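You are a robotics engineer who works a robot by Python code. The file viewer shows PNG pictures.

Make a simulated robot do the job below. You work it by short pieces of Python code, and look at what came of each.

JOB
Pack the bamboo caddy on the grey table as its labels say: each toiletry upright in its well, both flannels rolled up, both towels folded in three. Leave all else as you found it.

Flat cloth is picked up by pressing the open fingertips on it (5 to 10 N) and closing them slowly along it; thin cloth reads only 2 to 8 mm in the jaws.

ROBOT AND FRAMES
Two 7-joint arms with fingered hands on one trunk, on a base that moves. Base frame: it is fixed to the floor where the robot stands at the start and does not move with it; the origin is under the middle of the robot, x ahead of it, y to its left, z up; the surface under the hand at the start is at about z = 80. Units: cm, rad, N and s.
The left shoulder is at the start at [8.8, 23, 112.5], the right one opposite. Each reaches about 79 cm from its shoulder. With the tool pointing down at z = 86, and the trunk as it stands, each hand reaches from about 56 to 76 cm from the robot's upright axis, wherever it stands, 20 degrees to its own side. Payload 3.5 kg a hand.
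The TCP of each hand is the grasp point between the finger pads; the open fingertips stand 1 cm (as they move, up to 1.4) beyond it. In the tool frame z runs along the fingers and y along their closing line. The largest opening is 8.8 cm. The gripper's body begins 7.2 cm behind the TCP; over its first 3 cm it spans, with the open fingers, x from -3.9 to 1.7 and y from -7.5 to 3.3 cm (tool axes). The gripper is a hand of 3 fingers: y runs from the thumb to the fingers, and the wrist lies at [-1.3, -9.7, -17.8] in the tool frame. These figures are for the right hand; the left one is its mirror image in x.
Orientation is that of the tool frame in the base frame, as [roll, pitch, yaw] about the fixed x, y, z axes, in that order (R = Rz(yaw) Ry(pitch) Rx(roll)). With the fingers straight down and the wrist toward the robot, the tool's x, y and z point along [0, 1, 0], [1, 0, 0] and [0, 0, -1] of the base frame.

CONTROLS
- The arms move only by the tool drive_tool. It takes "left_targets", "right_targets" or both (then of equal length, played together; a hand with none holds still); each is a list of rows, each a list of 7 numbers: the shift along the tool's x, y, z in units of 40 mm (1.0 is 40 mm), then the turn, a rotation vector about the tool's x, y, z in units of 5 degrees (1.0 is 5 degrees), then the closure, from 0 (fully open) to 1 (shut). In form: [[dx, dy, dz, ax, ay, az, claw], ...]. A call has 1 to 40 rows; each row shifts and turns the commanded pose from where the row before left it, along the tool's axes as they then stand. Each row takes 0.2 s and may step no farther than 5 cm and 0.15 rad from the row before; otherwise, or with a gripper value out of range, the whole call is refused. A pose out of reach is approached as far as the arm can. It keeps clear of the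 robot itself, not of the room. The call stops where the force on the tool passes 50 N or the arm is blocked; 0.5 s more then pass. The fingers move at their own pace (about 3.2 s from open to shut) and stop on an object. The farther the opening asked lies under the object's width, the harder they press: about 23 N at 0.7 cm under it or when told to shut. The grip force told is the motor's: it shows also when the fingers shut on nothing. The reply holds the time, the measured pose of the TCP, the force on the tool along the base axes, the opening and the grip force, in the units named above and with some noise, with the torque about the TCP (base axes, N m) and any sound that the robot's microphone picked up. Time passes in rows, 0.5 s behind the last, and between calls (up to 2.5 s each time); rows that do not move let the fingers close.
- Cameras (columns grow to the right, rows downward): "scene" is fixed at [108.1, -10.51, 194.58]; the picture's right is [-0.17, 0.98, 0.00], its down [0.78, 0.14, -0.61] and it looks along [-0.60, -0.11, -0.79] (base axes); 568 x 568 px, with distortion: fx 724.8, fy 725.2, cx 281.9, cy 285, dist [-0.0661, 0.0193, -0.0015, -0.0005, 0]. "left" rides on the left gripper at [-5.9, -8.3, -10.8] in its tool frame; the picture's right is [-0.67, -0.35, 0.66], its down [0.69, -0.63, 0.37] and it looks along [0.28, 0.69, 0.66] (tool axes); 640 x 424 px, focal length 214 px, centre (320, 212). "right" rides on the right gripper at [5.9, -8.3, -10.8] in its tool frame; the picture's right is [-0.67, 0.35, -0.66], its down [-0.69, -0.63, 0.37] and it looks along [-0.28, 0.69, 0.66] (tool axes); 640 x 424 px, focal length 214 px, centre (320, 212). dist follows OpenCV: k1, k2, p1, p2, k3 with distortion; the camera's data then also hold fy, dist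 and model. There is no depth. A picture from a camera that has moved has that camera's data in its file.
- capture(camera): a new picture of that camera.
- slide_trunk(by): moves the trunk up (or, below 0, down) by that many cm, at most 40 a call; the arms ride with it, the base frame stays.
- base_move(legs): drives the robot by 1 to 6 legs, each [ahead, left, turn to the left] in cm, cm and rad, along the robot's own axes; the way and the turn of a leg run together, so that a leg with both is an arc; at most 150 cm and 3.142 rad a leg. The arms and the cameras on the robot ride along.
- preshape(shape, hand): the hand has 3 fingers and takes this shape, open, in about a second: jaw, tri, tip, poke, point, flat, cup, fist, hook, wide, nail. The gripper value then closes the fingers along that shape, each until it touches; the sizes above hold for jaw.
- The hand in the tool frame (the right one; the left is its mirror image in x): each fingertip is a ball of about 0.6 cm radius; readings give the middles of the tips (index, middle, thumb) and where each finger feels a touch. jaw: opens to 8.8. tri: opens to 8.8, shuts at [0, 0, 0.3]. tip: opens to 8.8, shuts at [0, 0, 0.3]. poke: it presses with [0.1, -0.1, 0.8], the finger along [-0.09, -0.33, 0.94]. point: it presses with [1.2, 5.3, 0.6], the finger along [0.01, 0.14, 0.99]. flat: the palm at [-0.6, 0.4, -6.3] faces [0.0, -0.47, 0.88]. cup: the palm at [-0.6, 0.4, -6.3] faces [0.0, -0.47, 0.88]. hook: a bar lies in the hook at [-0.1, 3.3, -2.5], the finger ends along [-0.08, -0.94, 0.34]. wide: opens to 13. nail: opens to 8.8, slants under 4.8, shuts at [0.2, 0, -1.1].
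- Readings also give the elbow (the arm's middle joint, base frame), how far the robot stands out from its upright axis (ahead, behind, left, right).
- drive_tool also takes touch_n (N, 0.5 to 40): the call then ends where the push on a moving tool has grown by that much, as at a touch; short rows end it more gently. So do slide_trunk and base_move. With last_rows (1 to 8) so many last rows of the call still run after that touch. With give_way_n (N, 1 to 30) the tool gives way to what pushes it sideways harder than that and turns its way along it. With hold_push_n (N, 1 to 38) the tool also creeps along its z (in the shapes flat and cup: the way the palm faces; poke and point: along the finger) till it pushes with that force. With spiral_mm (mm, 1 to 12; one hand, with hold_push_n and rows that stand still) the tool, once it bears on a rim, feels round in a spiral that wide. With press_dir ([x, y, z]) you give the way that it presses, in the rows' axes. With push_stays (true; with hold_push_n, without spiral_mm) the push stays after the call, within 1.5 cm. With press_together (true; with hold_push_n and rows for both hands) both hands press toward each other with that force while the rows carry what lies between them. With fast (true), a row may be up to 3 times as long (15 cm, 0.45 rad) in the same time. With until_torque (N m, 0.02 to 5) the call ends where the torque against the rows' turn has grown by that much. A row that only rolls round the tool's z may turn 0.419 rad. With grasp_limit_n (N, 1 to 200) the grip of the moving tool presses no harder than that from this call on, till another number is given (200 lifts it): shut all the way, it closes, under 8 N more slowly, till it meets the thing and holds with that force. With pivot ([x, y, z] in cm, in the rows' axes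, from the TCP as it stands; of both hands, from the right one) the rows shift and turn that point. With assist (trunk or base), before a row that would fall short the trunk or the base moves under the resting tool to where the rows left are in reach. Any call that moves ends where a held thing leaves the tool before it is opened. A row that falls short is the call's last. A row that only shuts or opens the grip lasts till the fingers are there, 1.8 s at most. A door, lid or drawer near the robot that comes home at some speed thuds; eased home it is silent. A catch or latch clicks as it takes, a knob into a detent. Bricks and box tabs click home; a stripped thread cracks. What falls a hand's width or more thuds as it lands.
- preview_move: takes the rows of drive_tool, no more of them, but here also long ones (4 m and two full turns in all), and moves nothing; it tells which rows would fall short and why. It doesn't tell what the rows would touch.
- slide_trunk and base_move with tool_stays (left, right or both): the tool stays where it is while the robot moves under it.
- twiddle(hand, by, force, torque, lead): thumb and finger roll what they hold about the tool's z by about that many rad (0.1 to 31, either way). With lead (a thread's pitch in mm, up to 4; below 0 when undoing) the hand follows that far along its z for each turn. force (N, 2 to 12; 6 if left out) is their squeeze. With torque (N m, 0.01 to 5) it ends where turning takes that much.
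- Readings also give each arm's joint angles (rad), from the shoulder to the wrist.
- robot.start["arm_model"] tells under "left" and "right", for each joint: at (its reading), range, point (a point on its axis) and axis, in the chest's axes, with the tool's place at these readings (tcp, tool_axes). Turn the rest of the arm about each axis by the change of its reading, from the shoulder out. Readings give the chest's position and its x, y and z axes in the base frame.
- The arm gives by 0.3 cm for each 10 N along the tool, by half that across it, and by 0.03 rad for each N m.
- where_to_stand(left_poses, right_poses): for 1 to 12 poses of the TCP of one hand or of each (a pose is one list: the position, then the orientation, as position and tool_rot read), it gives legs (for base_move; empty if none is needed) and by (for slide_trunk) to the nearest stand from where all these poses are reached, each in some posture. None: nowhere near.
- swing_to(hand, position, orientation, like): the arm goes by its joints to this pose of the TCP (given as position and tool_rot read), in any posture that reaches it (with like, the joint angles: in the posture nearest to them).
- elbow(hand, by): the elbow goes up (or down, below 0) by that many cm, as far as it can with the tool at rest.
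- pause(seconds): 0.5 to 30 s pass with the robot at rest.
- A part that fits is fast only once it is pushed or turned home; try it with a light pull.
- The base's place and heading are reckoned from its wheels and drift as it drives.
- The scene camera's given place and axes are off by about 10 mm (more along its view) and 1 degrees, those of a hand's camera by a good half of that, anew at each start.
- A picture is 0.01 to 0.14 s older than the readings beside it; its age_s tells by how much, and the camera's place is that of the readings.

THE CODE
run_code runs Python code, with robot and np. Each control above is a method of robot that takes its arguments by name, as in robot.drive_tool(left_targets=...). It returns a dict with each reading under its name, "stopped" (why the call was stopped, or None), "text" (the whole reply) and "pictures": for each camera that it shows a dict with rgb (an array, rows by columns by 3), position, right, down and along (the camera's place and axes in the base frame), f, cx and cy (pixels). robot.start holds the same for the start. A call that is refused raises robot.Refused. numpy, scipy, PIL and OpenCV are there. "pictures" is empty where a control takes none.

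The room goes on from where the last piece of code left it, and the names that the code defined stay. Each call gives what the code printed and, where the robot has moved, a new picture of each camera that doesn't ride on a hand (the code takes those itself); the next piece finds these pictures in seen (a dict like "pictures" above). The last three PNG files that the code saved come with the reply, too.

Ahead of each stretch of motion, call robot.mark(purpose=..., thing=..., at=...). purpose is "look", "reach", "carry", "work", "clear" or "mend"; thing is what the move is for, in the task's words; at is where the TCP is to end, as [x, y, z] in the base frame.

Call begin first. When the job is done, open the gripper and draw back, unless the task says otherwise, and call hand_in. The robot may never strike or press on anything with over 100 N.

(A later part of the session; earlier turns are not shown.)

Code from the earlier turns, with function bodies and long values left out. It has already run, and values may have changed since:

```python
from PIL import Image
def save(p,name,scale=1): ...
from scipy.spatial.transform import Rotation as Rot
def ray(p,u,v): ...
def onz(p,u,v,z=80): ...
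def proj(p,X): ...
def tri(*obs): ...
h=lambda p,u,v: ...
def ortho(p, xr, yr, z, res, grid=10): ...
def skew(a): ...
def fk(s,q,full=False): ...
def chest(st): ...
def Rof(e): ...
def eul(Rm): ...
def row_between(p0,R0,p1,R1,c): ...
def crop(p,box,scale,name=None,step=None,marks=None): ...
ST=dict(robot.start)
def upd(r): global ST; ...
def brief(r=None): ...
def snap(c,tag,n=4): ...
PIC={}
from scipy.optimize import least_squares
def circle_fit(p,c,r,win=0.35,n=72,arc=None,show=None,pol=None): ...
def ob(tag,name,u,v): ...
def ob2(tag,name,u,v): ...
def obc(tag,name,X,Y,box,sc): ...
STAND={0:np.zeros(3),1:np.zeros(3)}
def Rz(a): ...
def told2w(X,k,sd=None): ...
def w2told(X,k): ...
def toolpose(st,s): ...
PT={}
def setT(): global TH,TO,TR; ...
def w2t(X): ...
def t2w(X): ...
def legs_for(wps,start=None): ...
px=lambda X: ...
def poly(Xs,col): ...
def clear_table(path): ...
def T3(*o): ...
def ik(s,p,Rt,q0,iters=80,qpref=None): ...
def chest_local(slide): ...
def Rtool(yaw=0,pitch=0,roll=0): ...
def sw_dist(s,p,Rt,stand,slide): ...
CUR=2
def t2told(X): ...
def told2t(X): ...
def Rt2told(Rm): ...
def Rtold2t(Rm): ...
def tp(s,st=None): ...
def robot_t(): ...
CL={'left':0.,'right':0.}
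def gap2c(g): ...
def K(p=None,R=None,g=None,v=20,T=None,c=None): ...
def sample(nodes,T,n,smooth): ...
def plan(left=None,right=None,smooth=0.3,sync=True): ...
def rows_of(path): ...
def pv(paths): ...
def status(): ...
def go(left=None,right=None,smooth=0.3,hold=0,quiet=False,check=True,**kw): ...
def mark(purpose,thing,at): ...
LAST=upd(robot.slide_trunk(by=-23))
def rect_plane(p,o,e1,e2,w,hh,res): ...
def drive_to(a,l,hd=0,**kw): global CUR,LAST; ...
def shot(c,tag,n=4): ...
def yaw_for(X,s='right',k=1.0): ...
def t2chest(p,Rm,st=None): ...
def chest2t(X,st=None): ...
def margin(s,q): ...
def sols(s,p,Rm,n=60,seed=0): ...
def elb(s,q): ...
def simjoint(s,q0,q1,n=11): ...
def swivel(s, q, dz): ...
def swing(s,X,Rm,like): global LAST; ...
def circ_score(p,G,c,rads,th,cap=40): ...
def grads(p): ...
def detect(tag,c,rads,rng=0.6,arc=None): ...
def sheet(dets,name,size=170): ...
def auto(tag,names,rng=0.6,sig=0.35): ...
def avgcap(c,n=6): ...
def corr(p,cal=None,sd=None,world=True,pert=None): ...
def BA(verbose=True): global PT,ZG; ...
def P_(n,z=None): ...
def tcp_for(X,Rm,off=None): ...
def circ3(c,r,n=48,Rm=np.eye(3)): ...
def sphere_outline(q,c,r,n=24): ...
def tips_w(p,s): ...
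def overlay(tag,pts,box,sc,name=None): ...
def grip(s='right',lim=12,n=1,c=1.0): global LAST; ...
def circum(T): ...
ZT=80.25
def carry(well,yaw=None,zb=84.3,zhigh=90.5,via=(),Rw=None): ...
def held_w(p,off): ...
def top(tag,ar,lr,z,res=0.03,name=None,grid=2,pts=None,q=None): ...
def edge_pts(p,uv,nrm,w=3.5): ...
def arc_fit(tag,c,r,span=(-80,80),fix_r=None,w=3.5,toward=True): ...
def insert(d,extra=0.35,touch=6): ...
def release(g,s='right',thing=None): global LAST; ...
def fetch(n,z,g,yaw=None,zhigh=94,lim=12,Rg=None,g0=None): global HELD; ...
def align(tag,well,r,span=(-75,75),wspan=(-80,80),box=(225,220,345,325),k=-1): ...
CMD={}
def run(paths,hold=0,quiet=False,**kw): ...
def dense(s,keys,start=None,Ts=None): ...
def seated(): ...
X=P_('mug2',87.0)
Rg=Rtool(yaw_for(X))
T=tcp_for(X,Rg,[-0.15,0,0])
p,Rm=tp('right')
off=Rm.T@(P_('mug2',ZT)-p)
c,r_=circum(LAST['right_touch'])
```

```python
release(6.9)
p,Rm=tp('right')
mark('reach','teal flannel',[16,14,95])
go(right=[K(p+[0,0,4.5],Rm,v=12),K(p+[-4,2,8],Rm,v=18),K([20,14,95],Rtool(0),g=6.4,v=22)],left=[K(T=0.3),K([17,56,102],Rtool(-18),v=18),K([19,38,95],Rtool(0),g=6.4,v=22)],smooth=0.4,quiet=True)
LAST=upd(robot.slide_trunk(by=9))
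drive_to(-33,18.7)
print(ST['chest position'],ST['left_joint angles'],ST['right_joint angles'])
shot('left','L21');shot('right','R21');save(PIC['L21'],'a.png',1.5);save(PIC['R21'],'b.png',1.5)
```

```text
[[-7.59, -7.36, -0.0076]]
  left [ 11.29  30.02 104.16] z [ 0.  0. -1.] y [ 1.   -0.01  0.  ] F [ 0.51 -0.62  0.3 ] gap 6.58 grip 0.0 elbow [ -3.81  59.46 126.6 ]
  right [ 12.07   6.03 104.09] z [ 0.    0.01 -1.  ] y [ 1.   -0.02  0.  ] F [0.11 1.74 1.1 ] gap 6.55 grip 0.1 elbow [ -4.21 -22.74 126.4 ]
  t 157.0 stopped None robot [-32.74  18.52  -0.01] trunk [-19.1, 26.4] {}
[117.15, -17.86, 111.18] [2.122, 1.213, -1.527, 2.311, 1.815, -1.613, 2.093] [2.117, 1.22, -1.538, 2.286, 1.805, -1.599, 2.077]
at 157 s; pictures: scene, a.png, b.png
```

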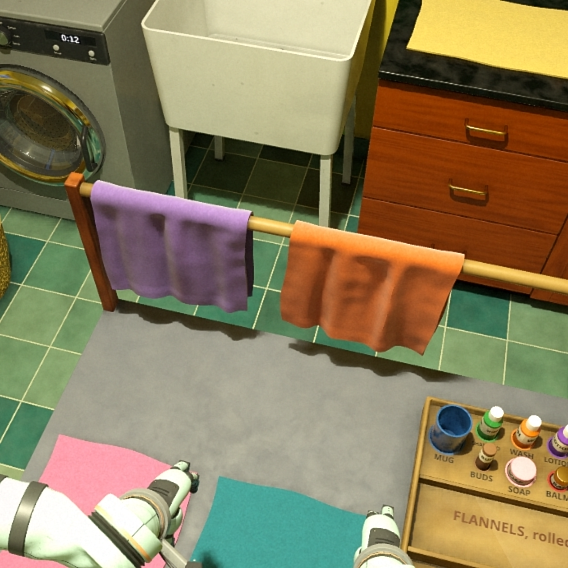

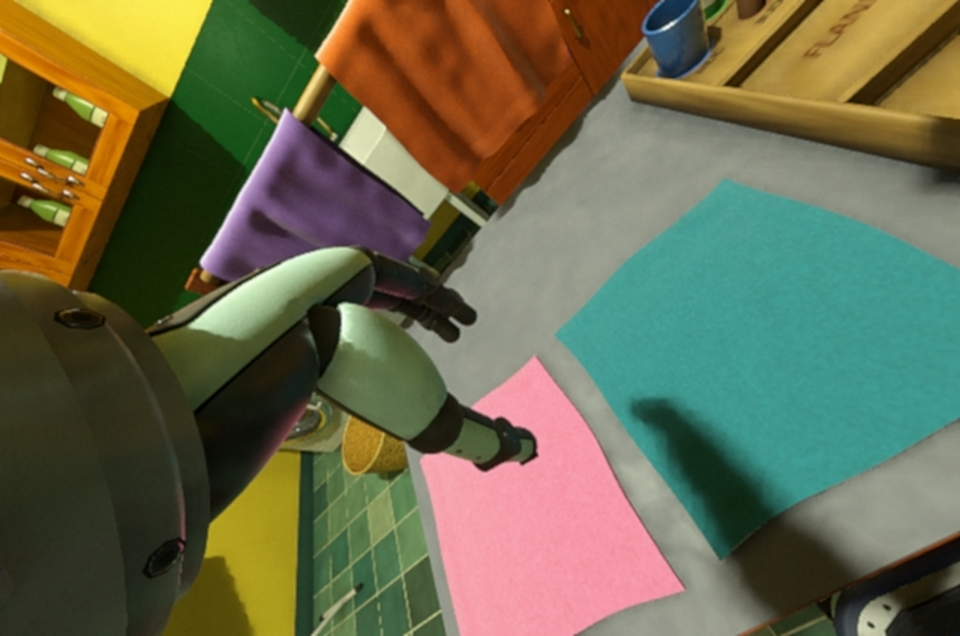

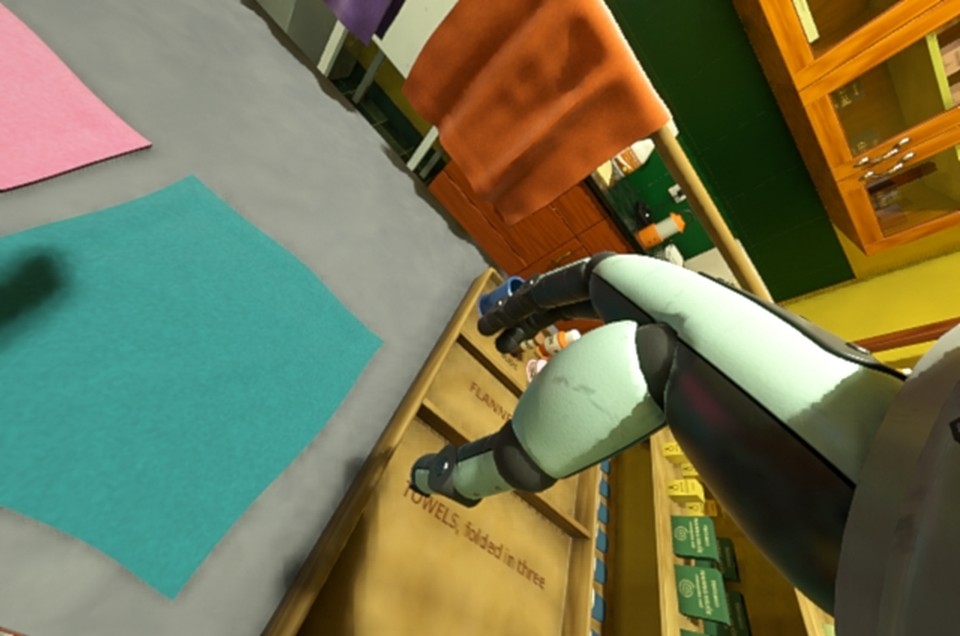

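```python
def reg(obs,sc=1.5,pts=None):
    def f(x):
        r=[(proj(corr(PIC[t],sd=x),PT[n] if isinstance(n,str) else t2w(n))[0]-[(u+.5)/sc-.5,(v+.5)/sc-.5]) for t,n,u,v in obs]
        return np.r_[np.ravel(r),(x-x0)/[2,2,.03]]
    x0=STAND[CUR].copy();s=least_squares(f,x0,loss='soft_l1');STAND[CUR]=s.x;print('shift',s.x-x0,'res',np.round(s.fun[:-3],1),'robot',robot_t())
reg([('L21','tealNL',726,178),('L21','tealNR',556,335),('L21','tealFR',724,560),('L21','pinkNL',535,354),('L21','pinkFL',686,590),('L21','pinkNR',420,460),('R21','tealNL',383,342),('R21','tealNR',192,175),('R21','tealFL',173,598),('R21','pinkNL',151,145)])
def RR(s,pitch=0,tilt=0,yaw=0):
    """pitch: fingers swing forward; tilt: wrist outward; yaw: fingers' side turns inward"""
    sg=1 if s=='right' else -1
    return Rot.from_euler('y',-pitch,degrees=True).as_matrix()@Rot.from_euler('x',sg*tilt,degrees=True).as_matrix()@Rz(np.radians(sg*yaw))@Rtool()
def two(keys,lc,hw,**kw):
    """keys: (a,z,pitch,gap,v[,tilt]) for both hands, mirrored about l=lc"""
    out={}
    for s,sg in(('left',1),('right',-1)):
        out[s]=[K([k[0],lc+sg*hw,k[1]],RR(s,k[2],k[5] if len(k)>5 else kw.get('tilt',0)),g=k[3],v=k[4]) for k in keys]
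    return out
for hw,tilt in[(8,0),(7.5,0),(7,0),(6.5,0),(6.5,10),(6,10),(6,15),(5.5,15)]:
    t=pv(plan(**two([(6.2,84,0,6.4,20),(6.2,81.3,0,6.4,8)],18.8,hw,tilt=tilt)))['text'];print(hw,tilt,[l for l in t.split('\n') if 'fingertips' not in l])
```

```text
shift [-0.01  0.02  0.  ] res [ 0.   0.7 -0.9  0.1 -0.6  0.3  0.4  1.2  0.2  1.3  0.4  0.6  0.8 -0.1  1.4  0.1  0.1  0.1  1.9 -0.3] robot [-32.73  18.5   -0.  ]
8 0 ['every row is in reach']
7.5 0 ['every row is in reach']
7 0 ['every row is in reach']
6.5 0 ['every row is in reach']
6.5 10 ['every row is in reach']
6 10 ['every row is in reach']
6 15 ['every row is in reach']
5.5 15 ['every row is in reach']
at 157 s; pictures: scene
```

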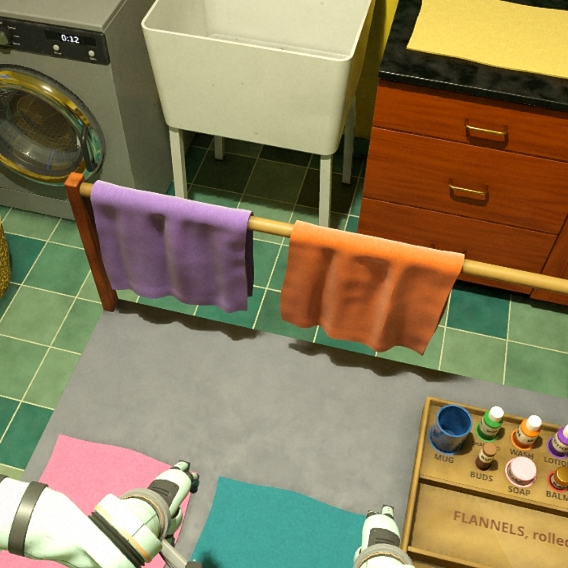

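```python
def press_close(hands=('left','right'),push=6,nstill=4,n=15,lim=12,c1=1.0,shift=None):
    global LAST
    kw={}
    for s in hands:
        c0=CL[s];kw[s+'_targets']=[[0,0,0,0,0,0,c0]]*nstill+[[0,0,0,0,0,0,float(c0+(c1-c0)*(i+1)/n)] for i in range(n)]+[[0,0,0,0,0,0,c1]]*2
        CL[s]=c1;CMD[s]=None
    LAST=upd(robot.drive_tool(**kw,hold_push_n=push,grasp_limit_n=lim));status()
def look(tag,sc=1.6,n=3):
    shot('left','L'+tag,n);shot('right','R'+tag,n);shot('scene','S'+tag,n);save(PIC['L'+tag],'a.png',sc);save(PIC['R'+tag],'b.png',sc)
LC=18.9;HW=7;TILT=8
mark('reach','teal flannel',[6.2,LC,81.5])
go(**two([(6.2,85,1.8,6.4,18),(6.2,81.8,1.8,6.4,8)],LC,HW,tilt=TILT),smooth=0.4)
mark('work','teal flannel',[6.2,LC,81.3])
press_close()
print(ST['left_fingertips'],ST['right_fingertips'])
look('22')
```

```text
left [ 6.39 26.04 81.7 ] z [ 0.03 -0.14 -0.99] y [ 1.   -0.    0.03] F [ 0.86 -0.26  0.3 ] gap 6.64 grip 0.1 elbow [  3.09  55.07 110.7 ]
  right [ 6.32 12.03 81.76] z [ 0.03  0.14 -0.99] y [1.   0.   0.03] F [-1.11  1.74  1.7 ] gap 6.55 grip 0.0 elbow [  3.47 -16.87 110.7 ]
  t 159.3 stopped None robot [-32.72  18.53  -0.  ] trunk [-19.1, 26.4] {}
  left [ 6.49 25.97 81.21] z [ 0.03 -0.14 -0.99] y [ 1.   -0.    0.03] F [1.22 0.61 5.8 ] gap 1.26 grip 12.1 elbow [  3.11  54.97 110.2 ]
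  right [ 6.38 12.21 81.22] z [ 0.03  0.14 -0.99] y [1.   0.01 0.03] F [0.36 2.09 6.7 ] gap 1.29 grip 11.6 elbow [  3.53 -16.66 110.1 ]
  t 168.6 stopped None robot [-32.72  18.53  -0.  ] trunk [-19.1, 26.4] {'left_mean force': [-1.21, 0.02, 5.43], 'right_mean force': [1.09, -1.54, 5.22]}
[[-0.44, 1.07, 0.33], [0.87, 1.27, 0.19], [-0.24, -0.64, 0.1]] [[0.38, 1.02, 0.25], [-1.01, 1.2, 0.19], [0.07, -0.88, 0.16]]
at 169 s; pictures: scene, a.png, b.png
```

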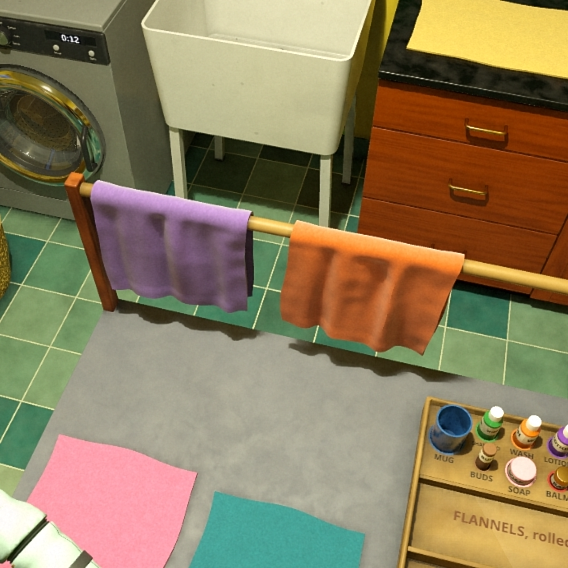

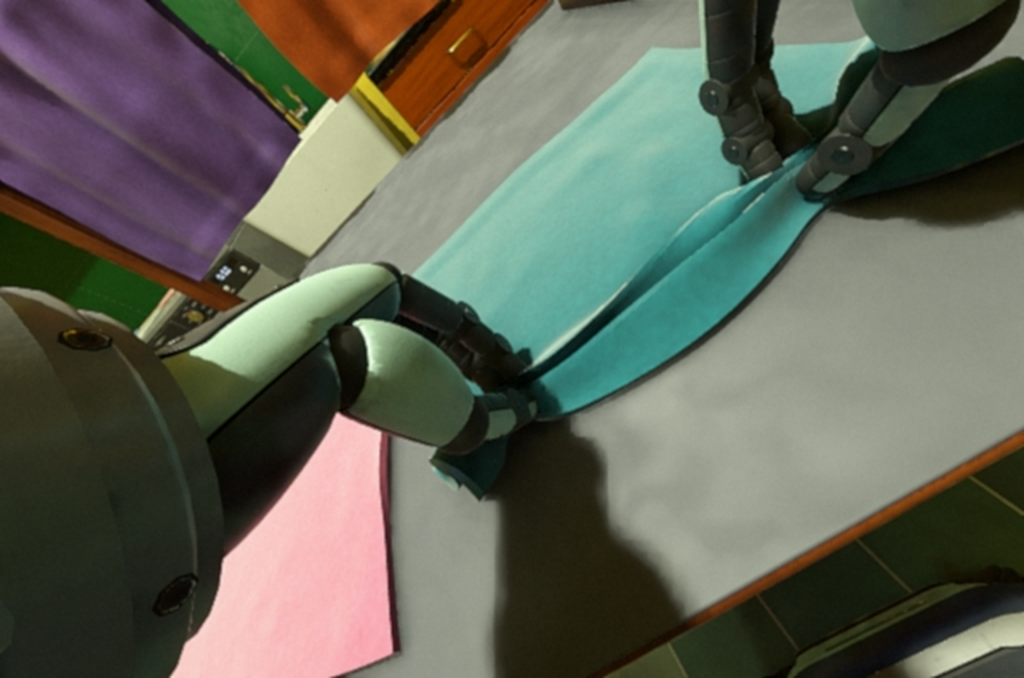

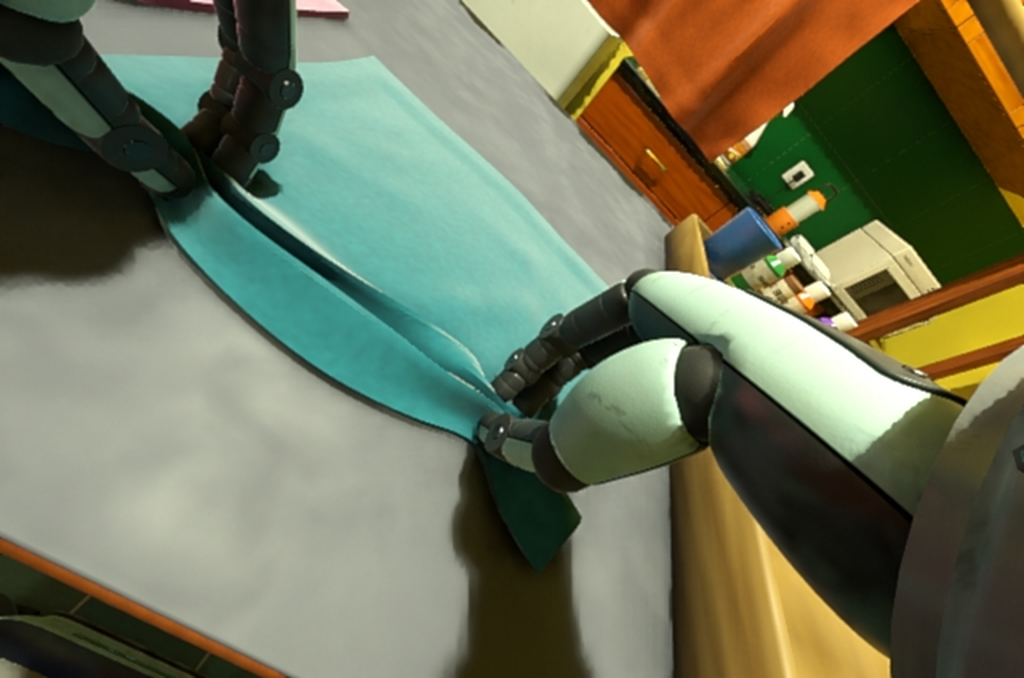

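```python
crop(PIC['L22'],(250,0,640,330),3.3,'a.png',20);crop(PIC['R22'],(0,10,390,370),3.3,'b.png',20)
im1=top('L22',(-2,28),(2,36),80.5,0.05,None,5);im2=top('R22',(-2,28),(2,36),80.5,0.05,None,5)
def hcat(ims,name):
    im=Image.new('RGB',(sum(i.width for i in ims),max(i.height for i in ims)));x=0
    for i in ims: im.paste(i,(x,0));x+=i.width
    im.save(name)
hcat([im1,im2],'c.png')
```

```text
at 169 s; pictures: a.png, b.png, c.png
```

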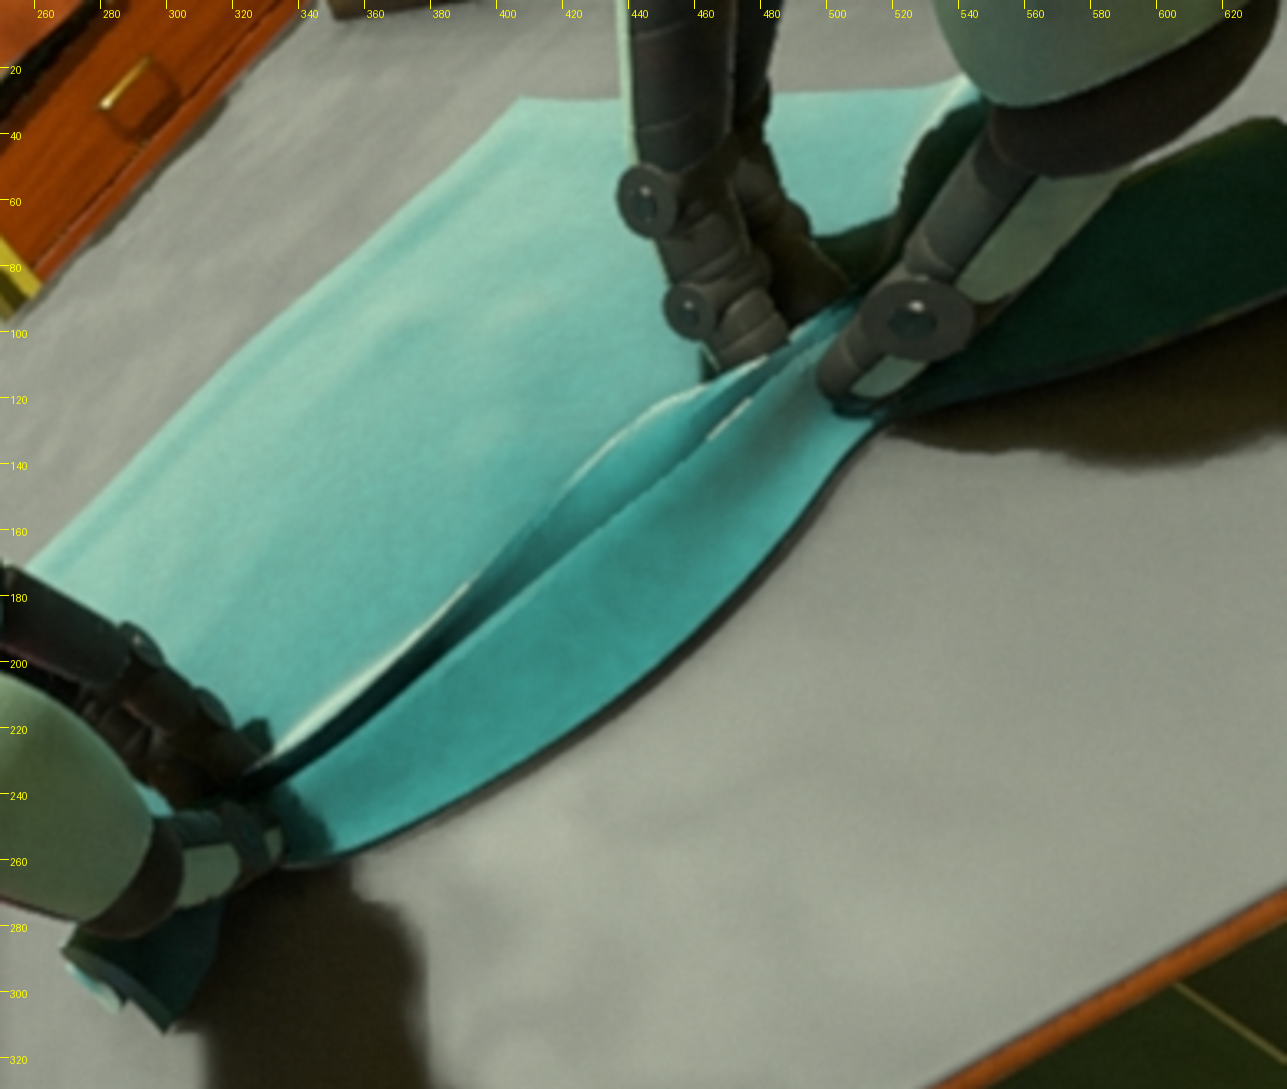

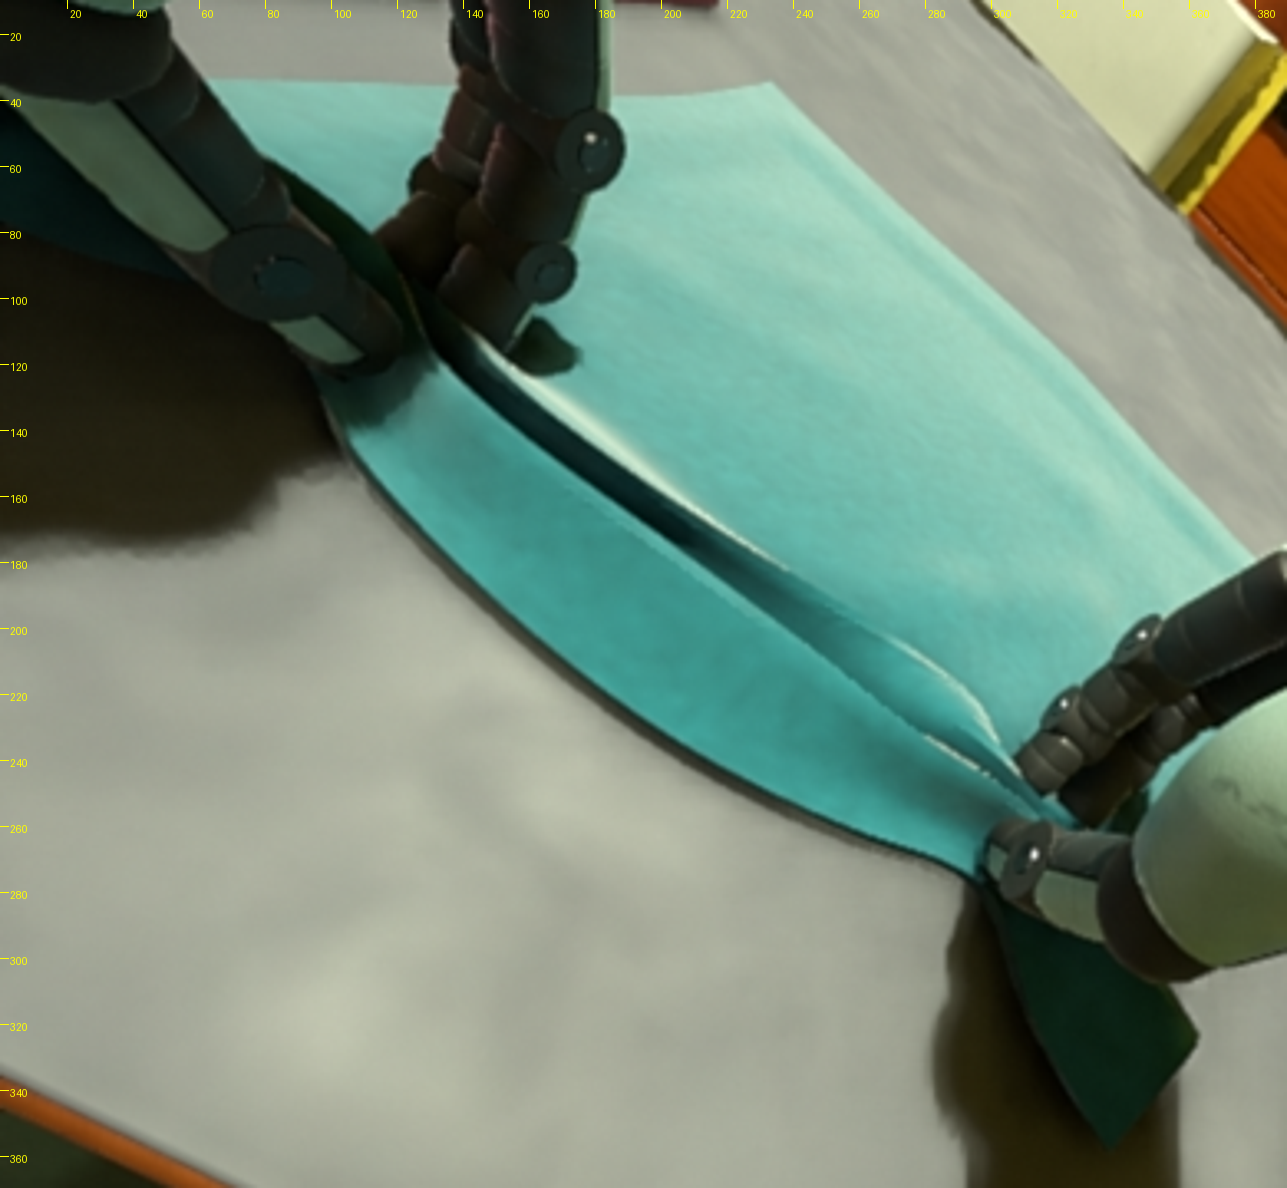

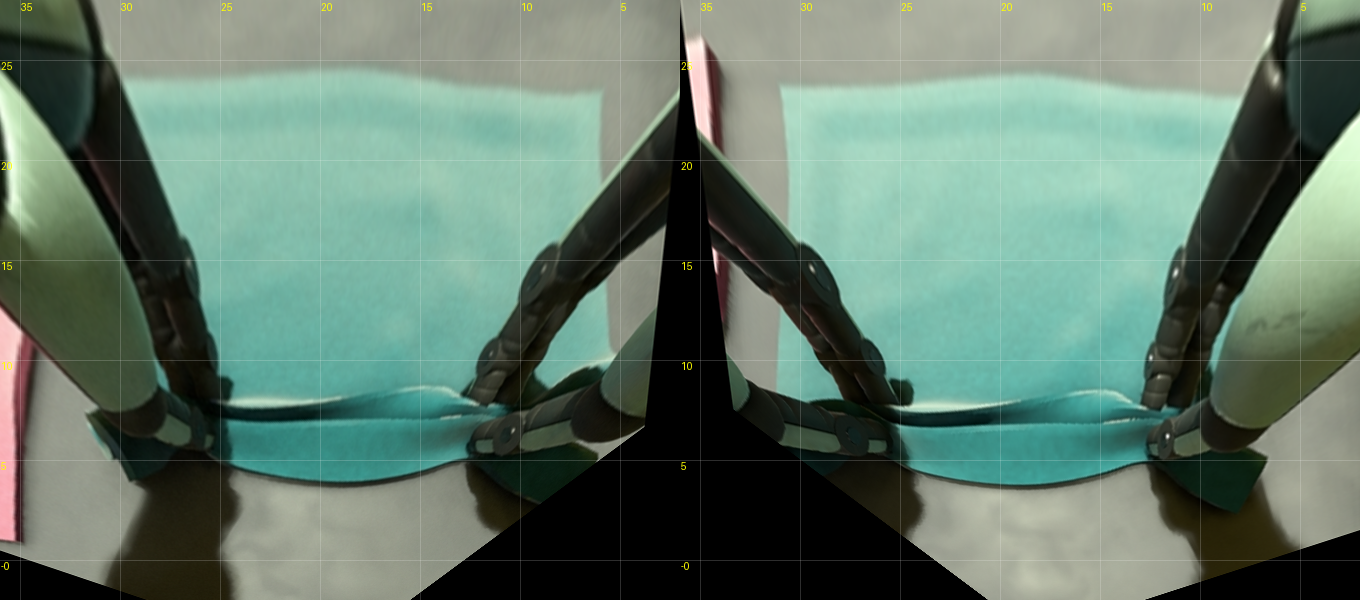

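```python
def open2(g,hands=('left','right')):
    global LAST
    LAST=upd(robot.drive_tool(**{s+'_targets':[[0,0,0,0,0,0,gap2c(g)]] for s in hands}))
    for s in hands: CL[s]=gap2c(g)
mark('mend','teal flannel',[21,LC,81.5])
go(**two([(6.4,81.7,1.8,3.2,1.0),(6.4,82,1.8,3.2,1.0),(7.5,85,2,3.2,10),(19.8,84.5,2.5,3.2,16),(21.0,83,2.5,3.2,10),(21.0,81.7,2.5,3.2,6)],LC-0.3,HW,tilt=TILT),smooth=0.3)
look('23')
hcat([top('L23',(-2,28),(2,36),80.5,0.05,None,5),top('R23',(-2,28),(2,36),80.5,0.05,None,5)],'c.png')
```

```text
left [20.92 25.57 81.53] z [ 0.04 -0.14 -0.99] y [1.   0.   0.04] F [ 0.07 -1.61  2.1 ] gap 3.22 grip 0.0 elbow [  3.52  54.33 111.4 ]
  right [20.96 11.47 81.43] z [ 0.04  0.14 -0.99] y [ 1.   -0.    0.04] F [-1.35  1.39  2.1 ] gap 3.16 grip 0.1 elbow [  3.4  -17.09 111.5 ]
  t 173.5 stopped None robot [-32.72  18.53  -0.  ] trunk [-19.0, 26.4] {}
at 174 s; pictures: scene, a.png, b.png, c.png
```

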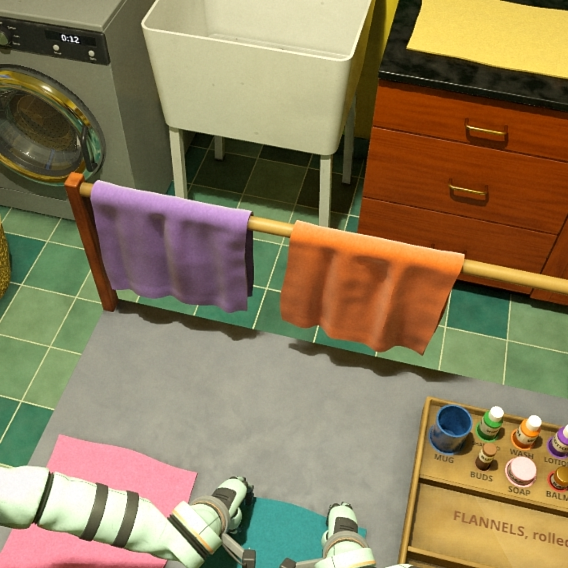

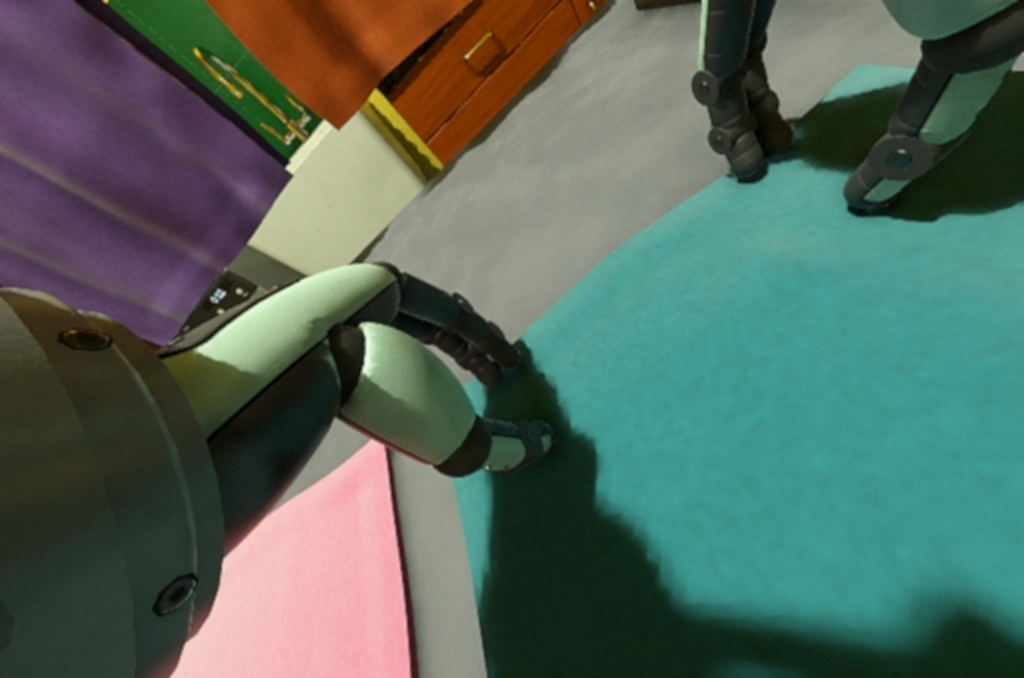

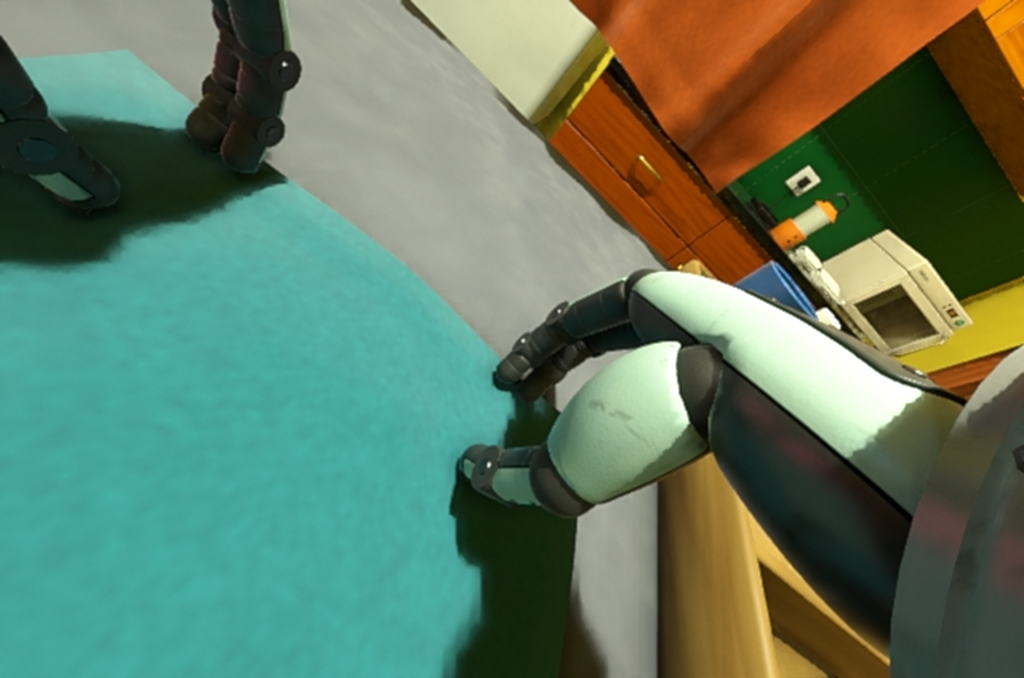

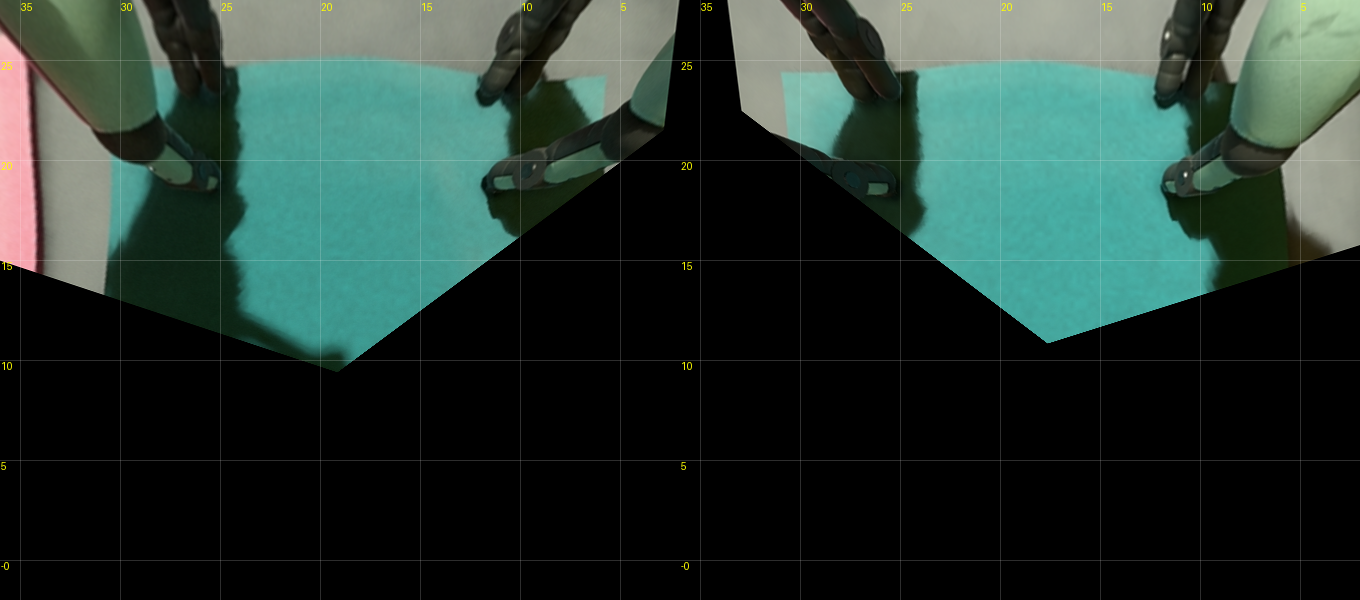

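```python
def press_close(hands=('left','right'),push=6,nstill=3,n=6,lim=12,c1=1.0,pre=None):
    global LAST
    kw={}
    for s in hands:
        c0=CL[s];kw[s+'_targets']=([] if pre is None else rows_of(pre[s]))+[[0,0,0,0,0,0,c0]]*nstill+[[0,0,0,0,0,0,float(c0+(c1-c0)*(i+1)/n)] for i in range(n)]+[[0,0,0,0,0,0,c1]]*1
        CL[s]=c1;CMD[s]=None
    LAST=upd(robot.drive_tool(**kw,hold_push_n=push,grasp_limit_n=lim));status()
LC=18.5
mark('work','teal flannel',[21.5,LC,81.3])
go(**two([(21.5,81.55,2.5,3.2,3)],LC,HW,tilt=TILT),smooth=0.05,quiet=True)
press_close()
print(ST['left_fingertips'],ST['right_fingertips'])
look('24')
crop(PIC['L24'],(250,0,640,330),3,'a.png',20);crop(PIC['R24'],(0,10,390,370),3,'b.png',20)
hcat([top('L24',(8,30),(2,36),80.5,0.05,None,5),top('R24',(8,30),(2,36),80.5,0.05,None,5)],'c.png')
```

```text
left [21.44 25.41 81.18] z [ 0.04 -0.14 -0.99] y [1.   0.   0.04] F [ 1.15 -0.82  6.6 ] gap 0.87 grip 12.3 elbow [  3.59  53.93 111.  ]
  right [21.48 11.61 81.2 ] z [ 0.05  0.14 -0.99] y [ 1.   -0.    0.05] F [-0.2   1.79  5.4 ] gap 0.98 grip 11.5 elbow [  3.47 -16.87 111.1 ]
  t 178.2 stopped None robot [-32.72  18.53  -0.  ] trunk [-19.0, 26.4] {'left_mean force': [-0.39, 1.26, 5.36], 'right_mean force': [0.02, -1.07, 4.98]}
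[[-0.53, 0.74, 0.27], [0.98, 0.86, 0.21], [-0.1, -0.56, 0.11]] [[0.48, 0.85, 0.23], [-0.95, 1.12, 0.22], [0.08, -0.58, 0.15]]
at 178 s; pictures: scene, a.png, b.png, c.png
```

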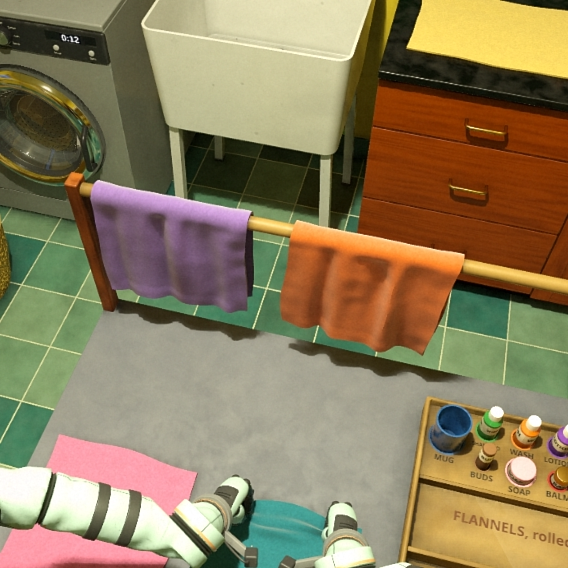

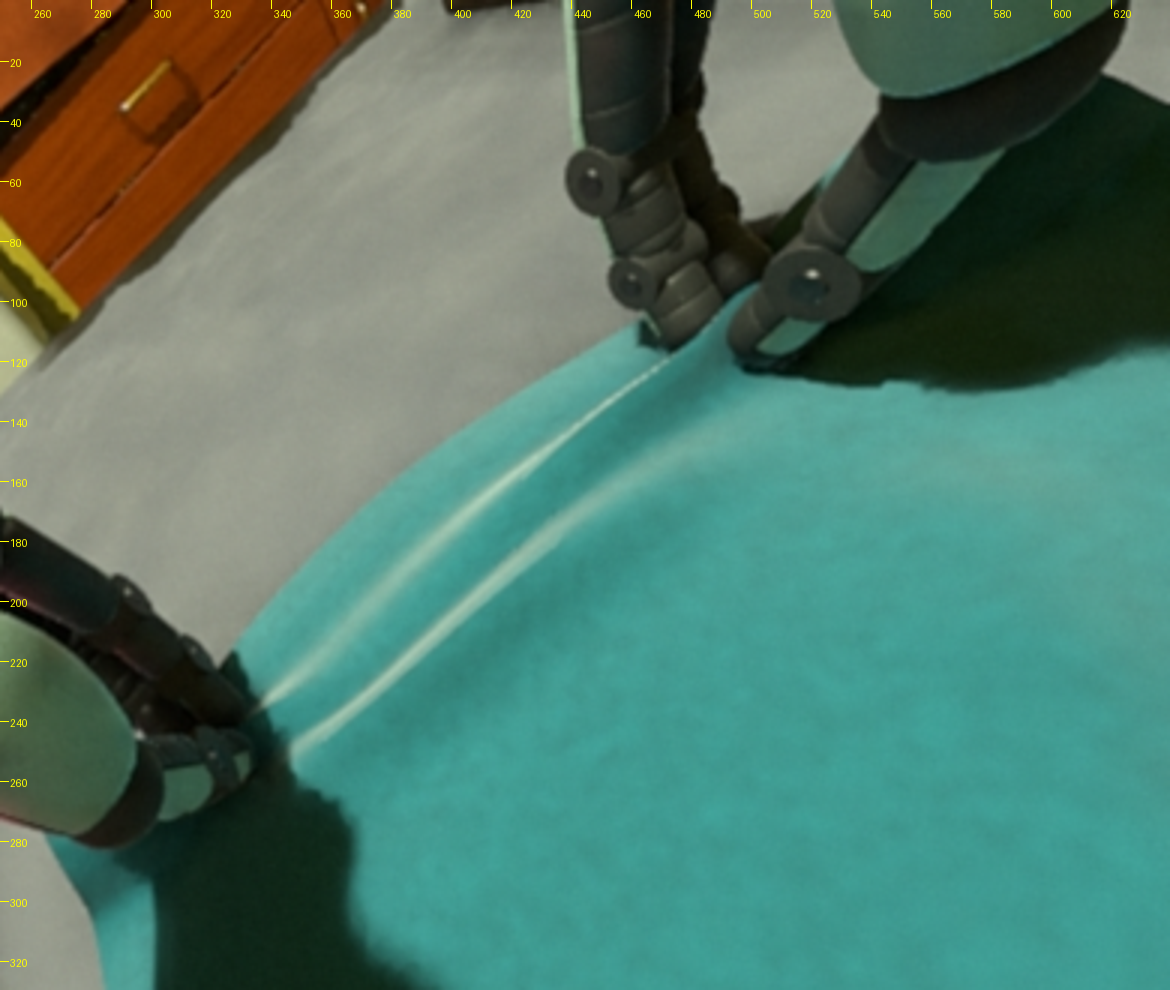

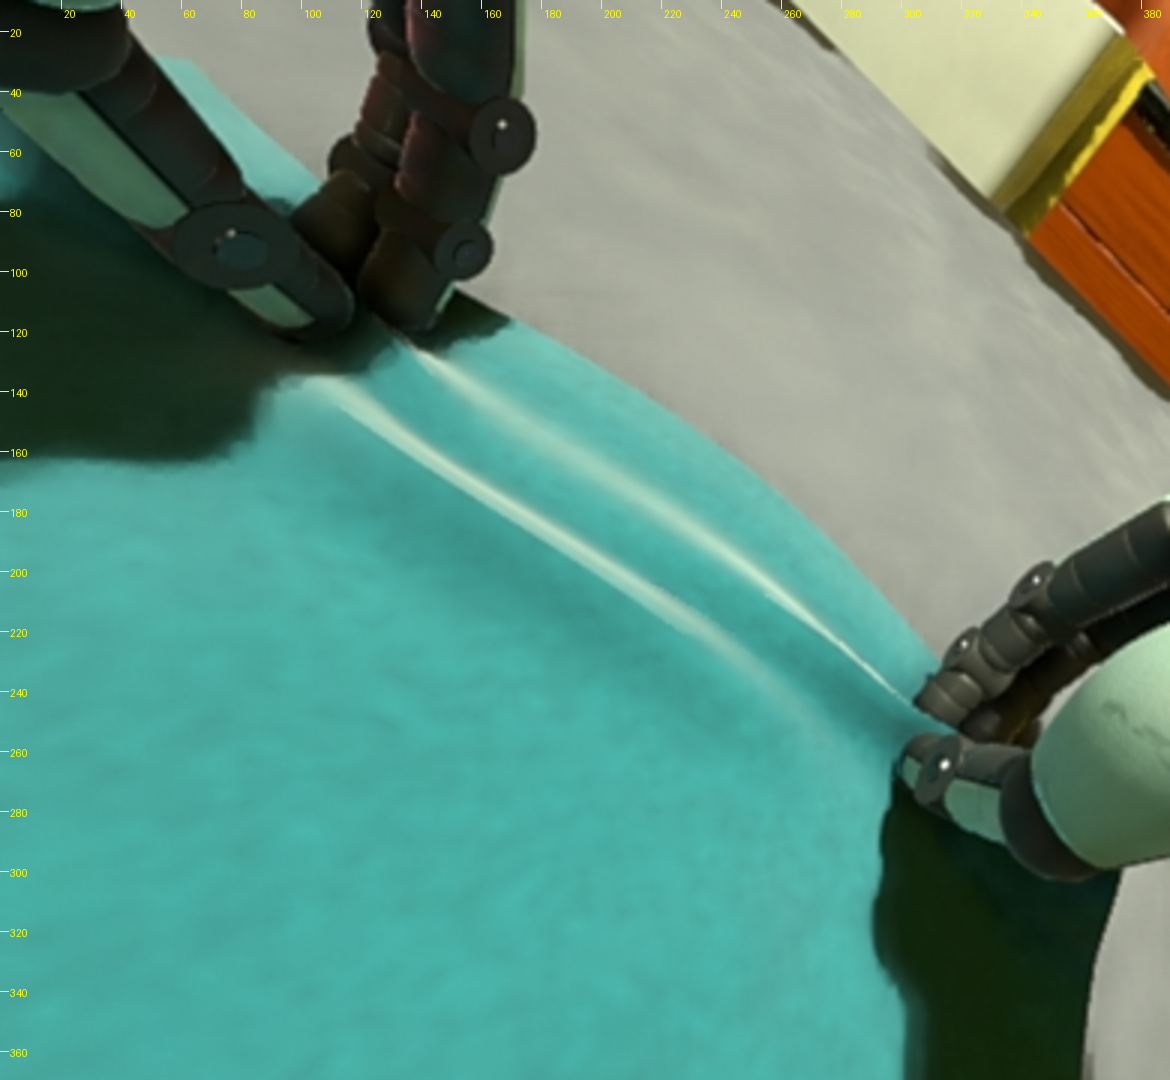

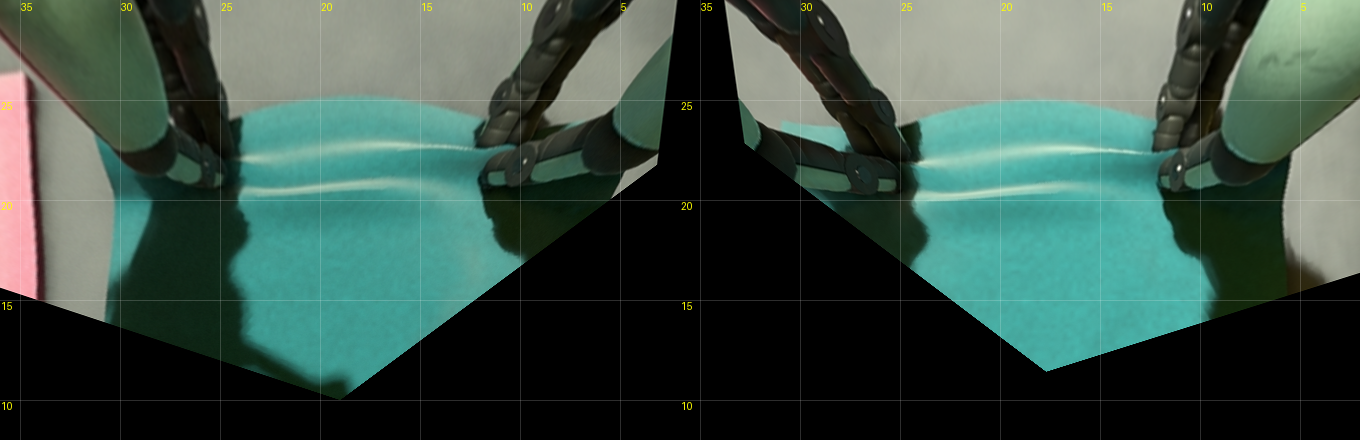

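```python
mark('work','teal flannel',[21,LC,87])
go(**two([(21,87,2.5,0,6)],LC,HW,tilt=TILT),smooth=0.2)
print(LAST['text'])
look('25')
```

```text
left [21.   25.51 86.8 ] z [ 0.04 -0.14 -0.99] y [ 1.   -0.01  0.04] F [-0.74  0.79  1.4 ] gap 0.84 grip 12.0 elbow [  2.99  55.05 114.7 ]
  right [21.09 11.47 86.83] z [ 0.04  0.14 -0.99] y [1.   0.   0.04] F [-0.76  2.1  -0.1 ] gap 0.7 grip 12.4 elbow [  2.94 -17.98 114.7 ]
  t 180.0 stopped None robot [-32.72  18.53  -0.  ] trunk [-19.0, 26.4] {}
t: 180.0
left_position: [65.36, -16.38, 86.8]
left_tool_rot: [3.099, 0.141, -1.75]
left_force: [0.6, -0.9, 1.4]
left_wrist_torque: [0.22, -0.09, -0.06]
left_finger_gap: 0.84
left_gripper_force: 12.0
left_shape: jaw
left_fingertips: [[-0.43, 0.84, 0.27], [0.87, 0.91, 0.19], [-0.1, -0.56, 0.11]]
left_joint angles: [1.698, 0.906, -1.651, 1.963, 1.119, -1.257, 2.136]
left_elbow: [78.2, -48.5, 114.7]
right_position: [67.61, -2.52, 86.83]
right_tool_rot: [3.098, -0.141, -1.727]
right_force: [0.4, -2.2, -0.1]
right_wrist_torque: [0.41, -0.02, -0.2]
right_finger_gap: 0.7
right_gripper_force: 12.4
right_shape: jaw
right_fingertips: [[0.63, 0.85, 0.28], [-0.99, 0.75, 0.22], [0.12, -0.49, 0.09]]
right_joint angles: [1.702, 0.904, -1.653, 1.958, 1.117, -1.251, 2.133]
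right_elbow: [90.4, 23.5, 114.7]
left joints allow a turn about the tool's z of: [0.873, -0.873]
right joints allow a turn about the tool's z of: [0.873, -0.873]
trunk travel left (down, up): [-19.0, 26.4]
robot x, y, heading: [119.49, -18.43, 2.97]
stands out: [58.0, 25.0, 44.0, 44.0]
chest position: [116.79, -18.0, 111.09]
chest axes: [[-0.9681, 0.1656, -0.1881], [-0.1686, -0.9857, 0.0001], [-0.1854, 0.0318, 0.9821]]
at 180 s; pictures: scene, a.png, b.png
```

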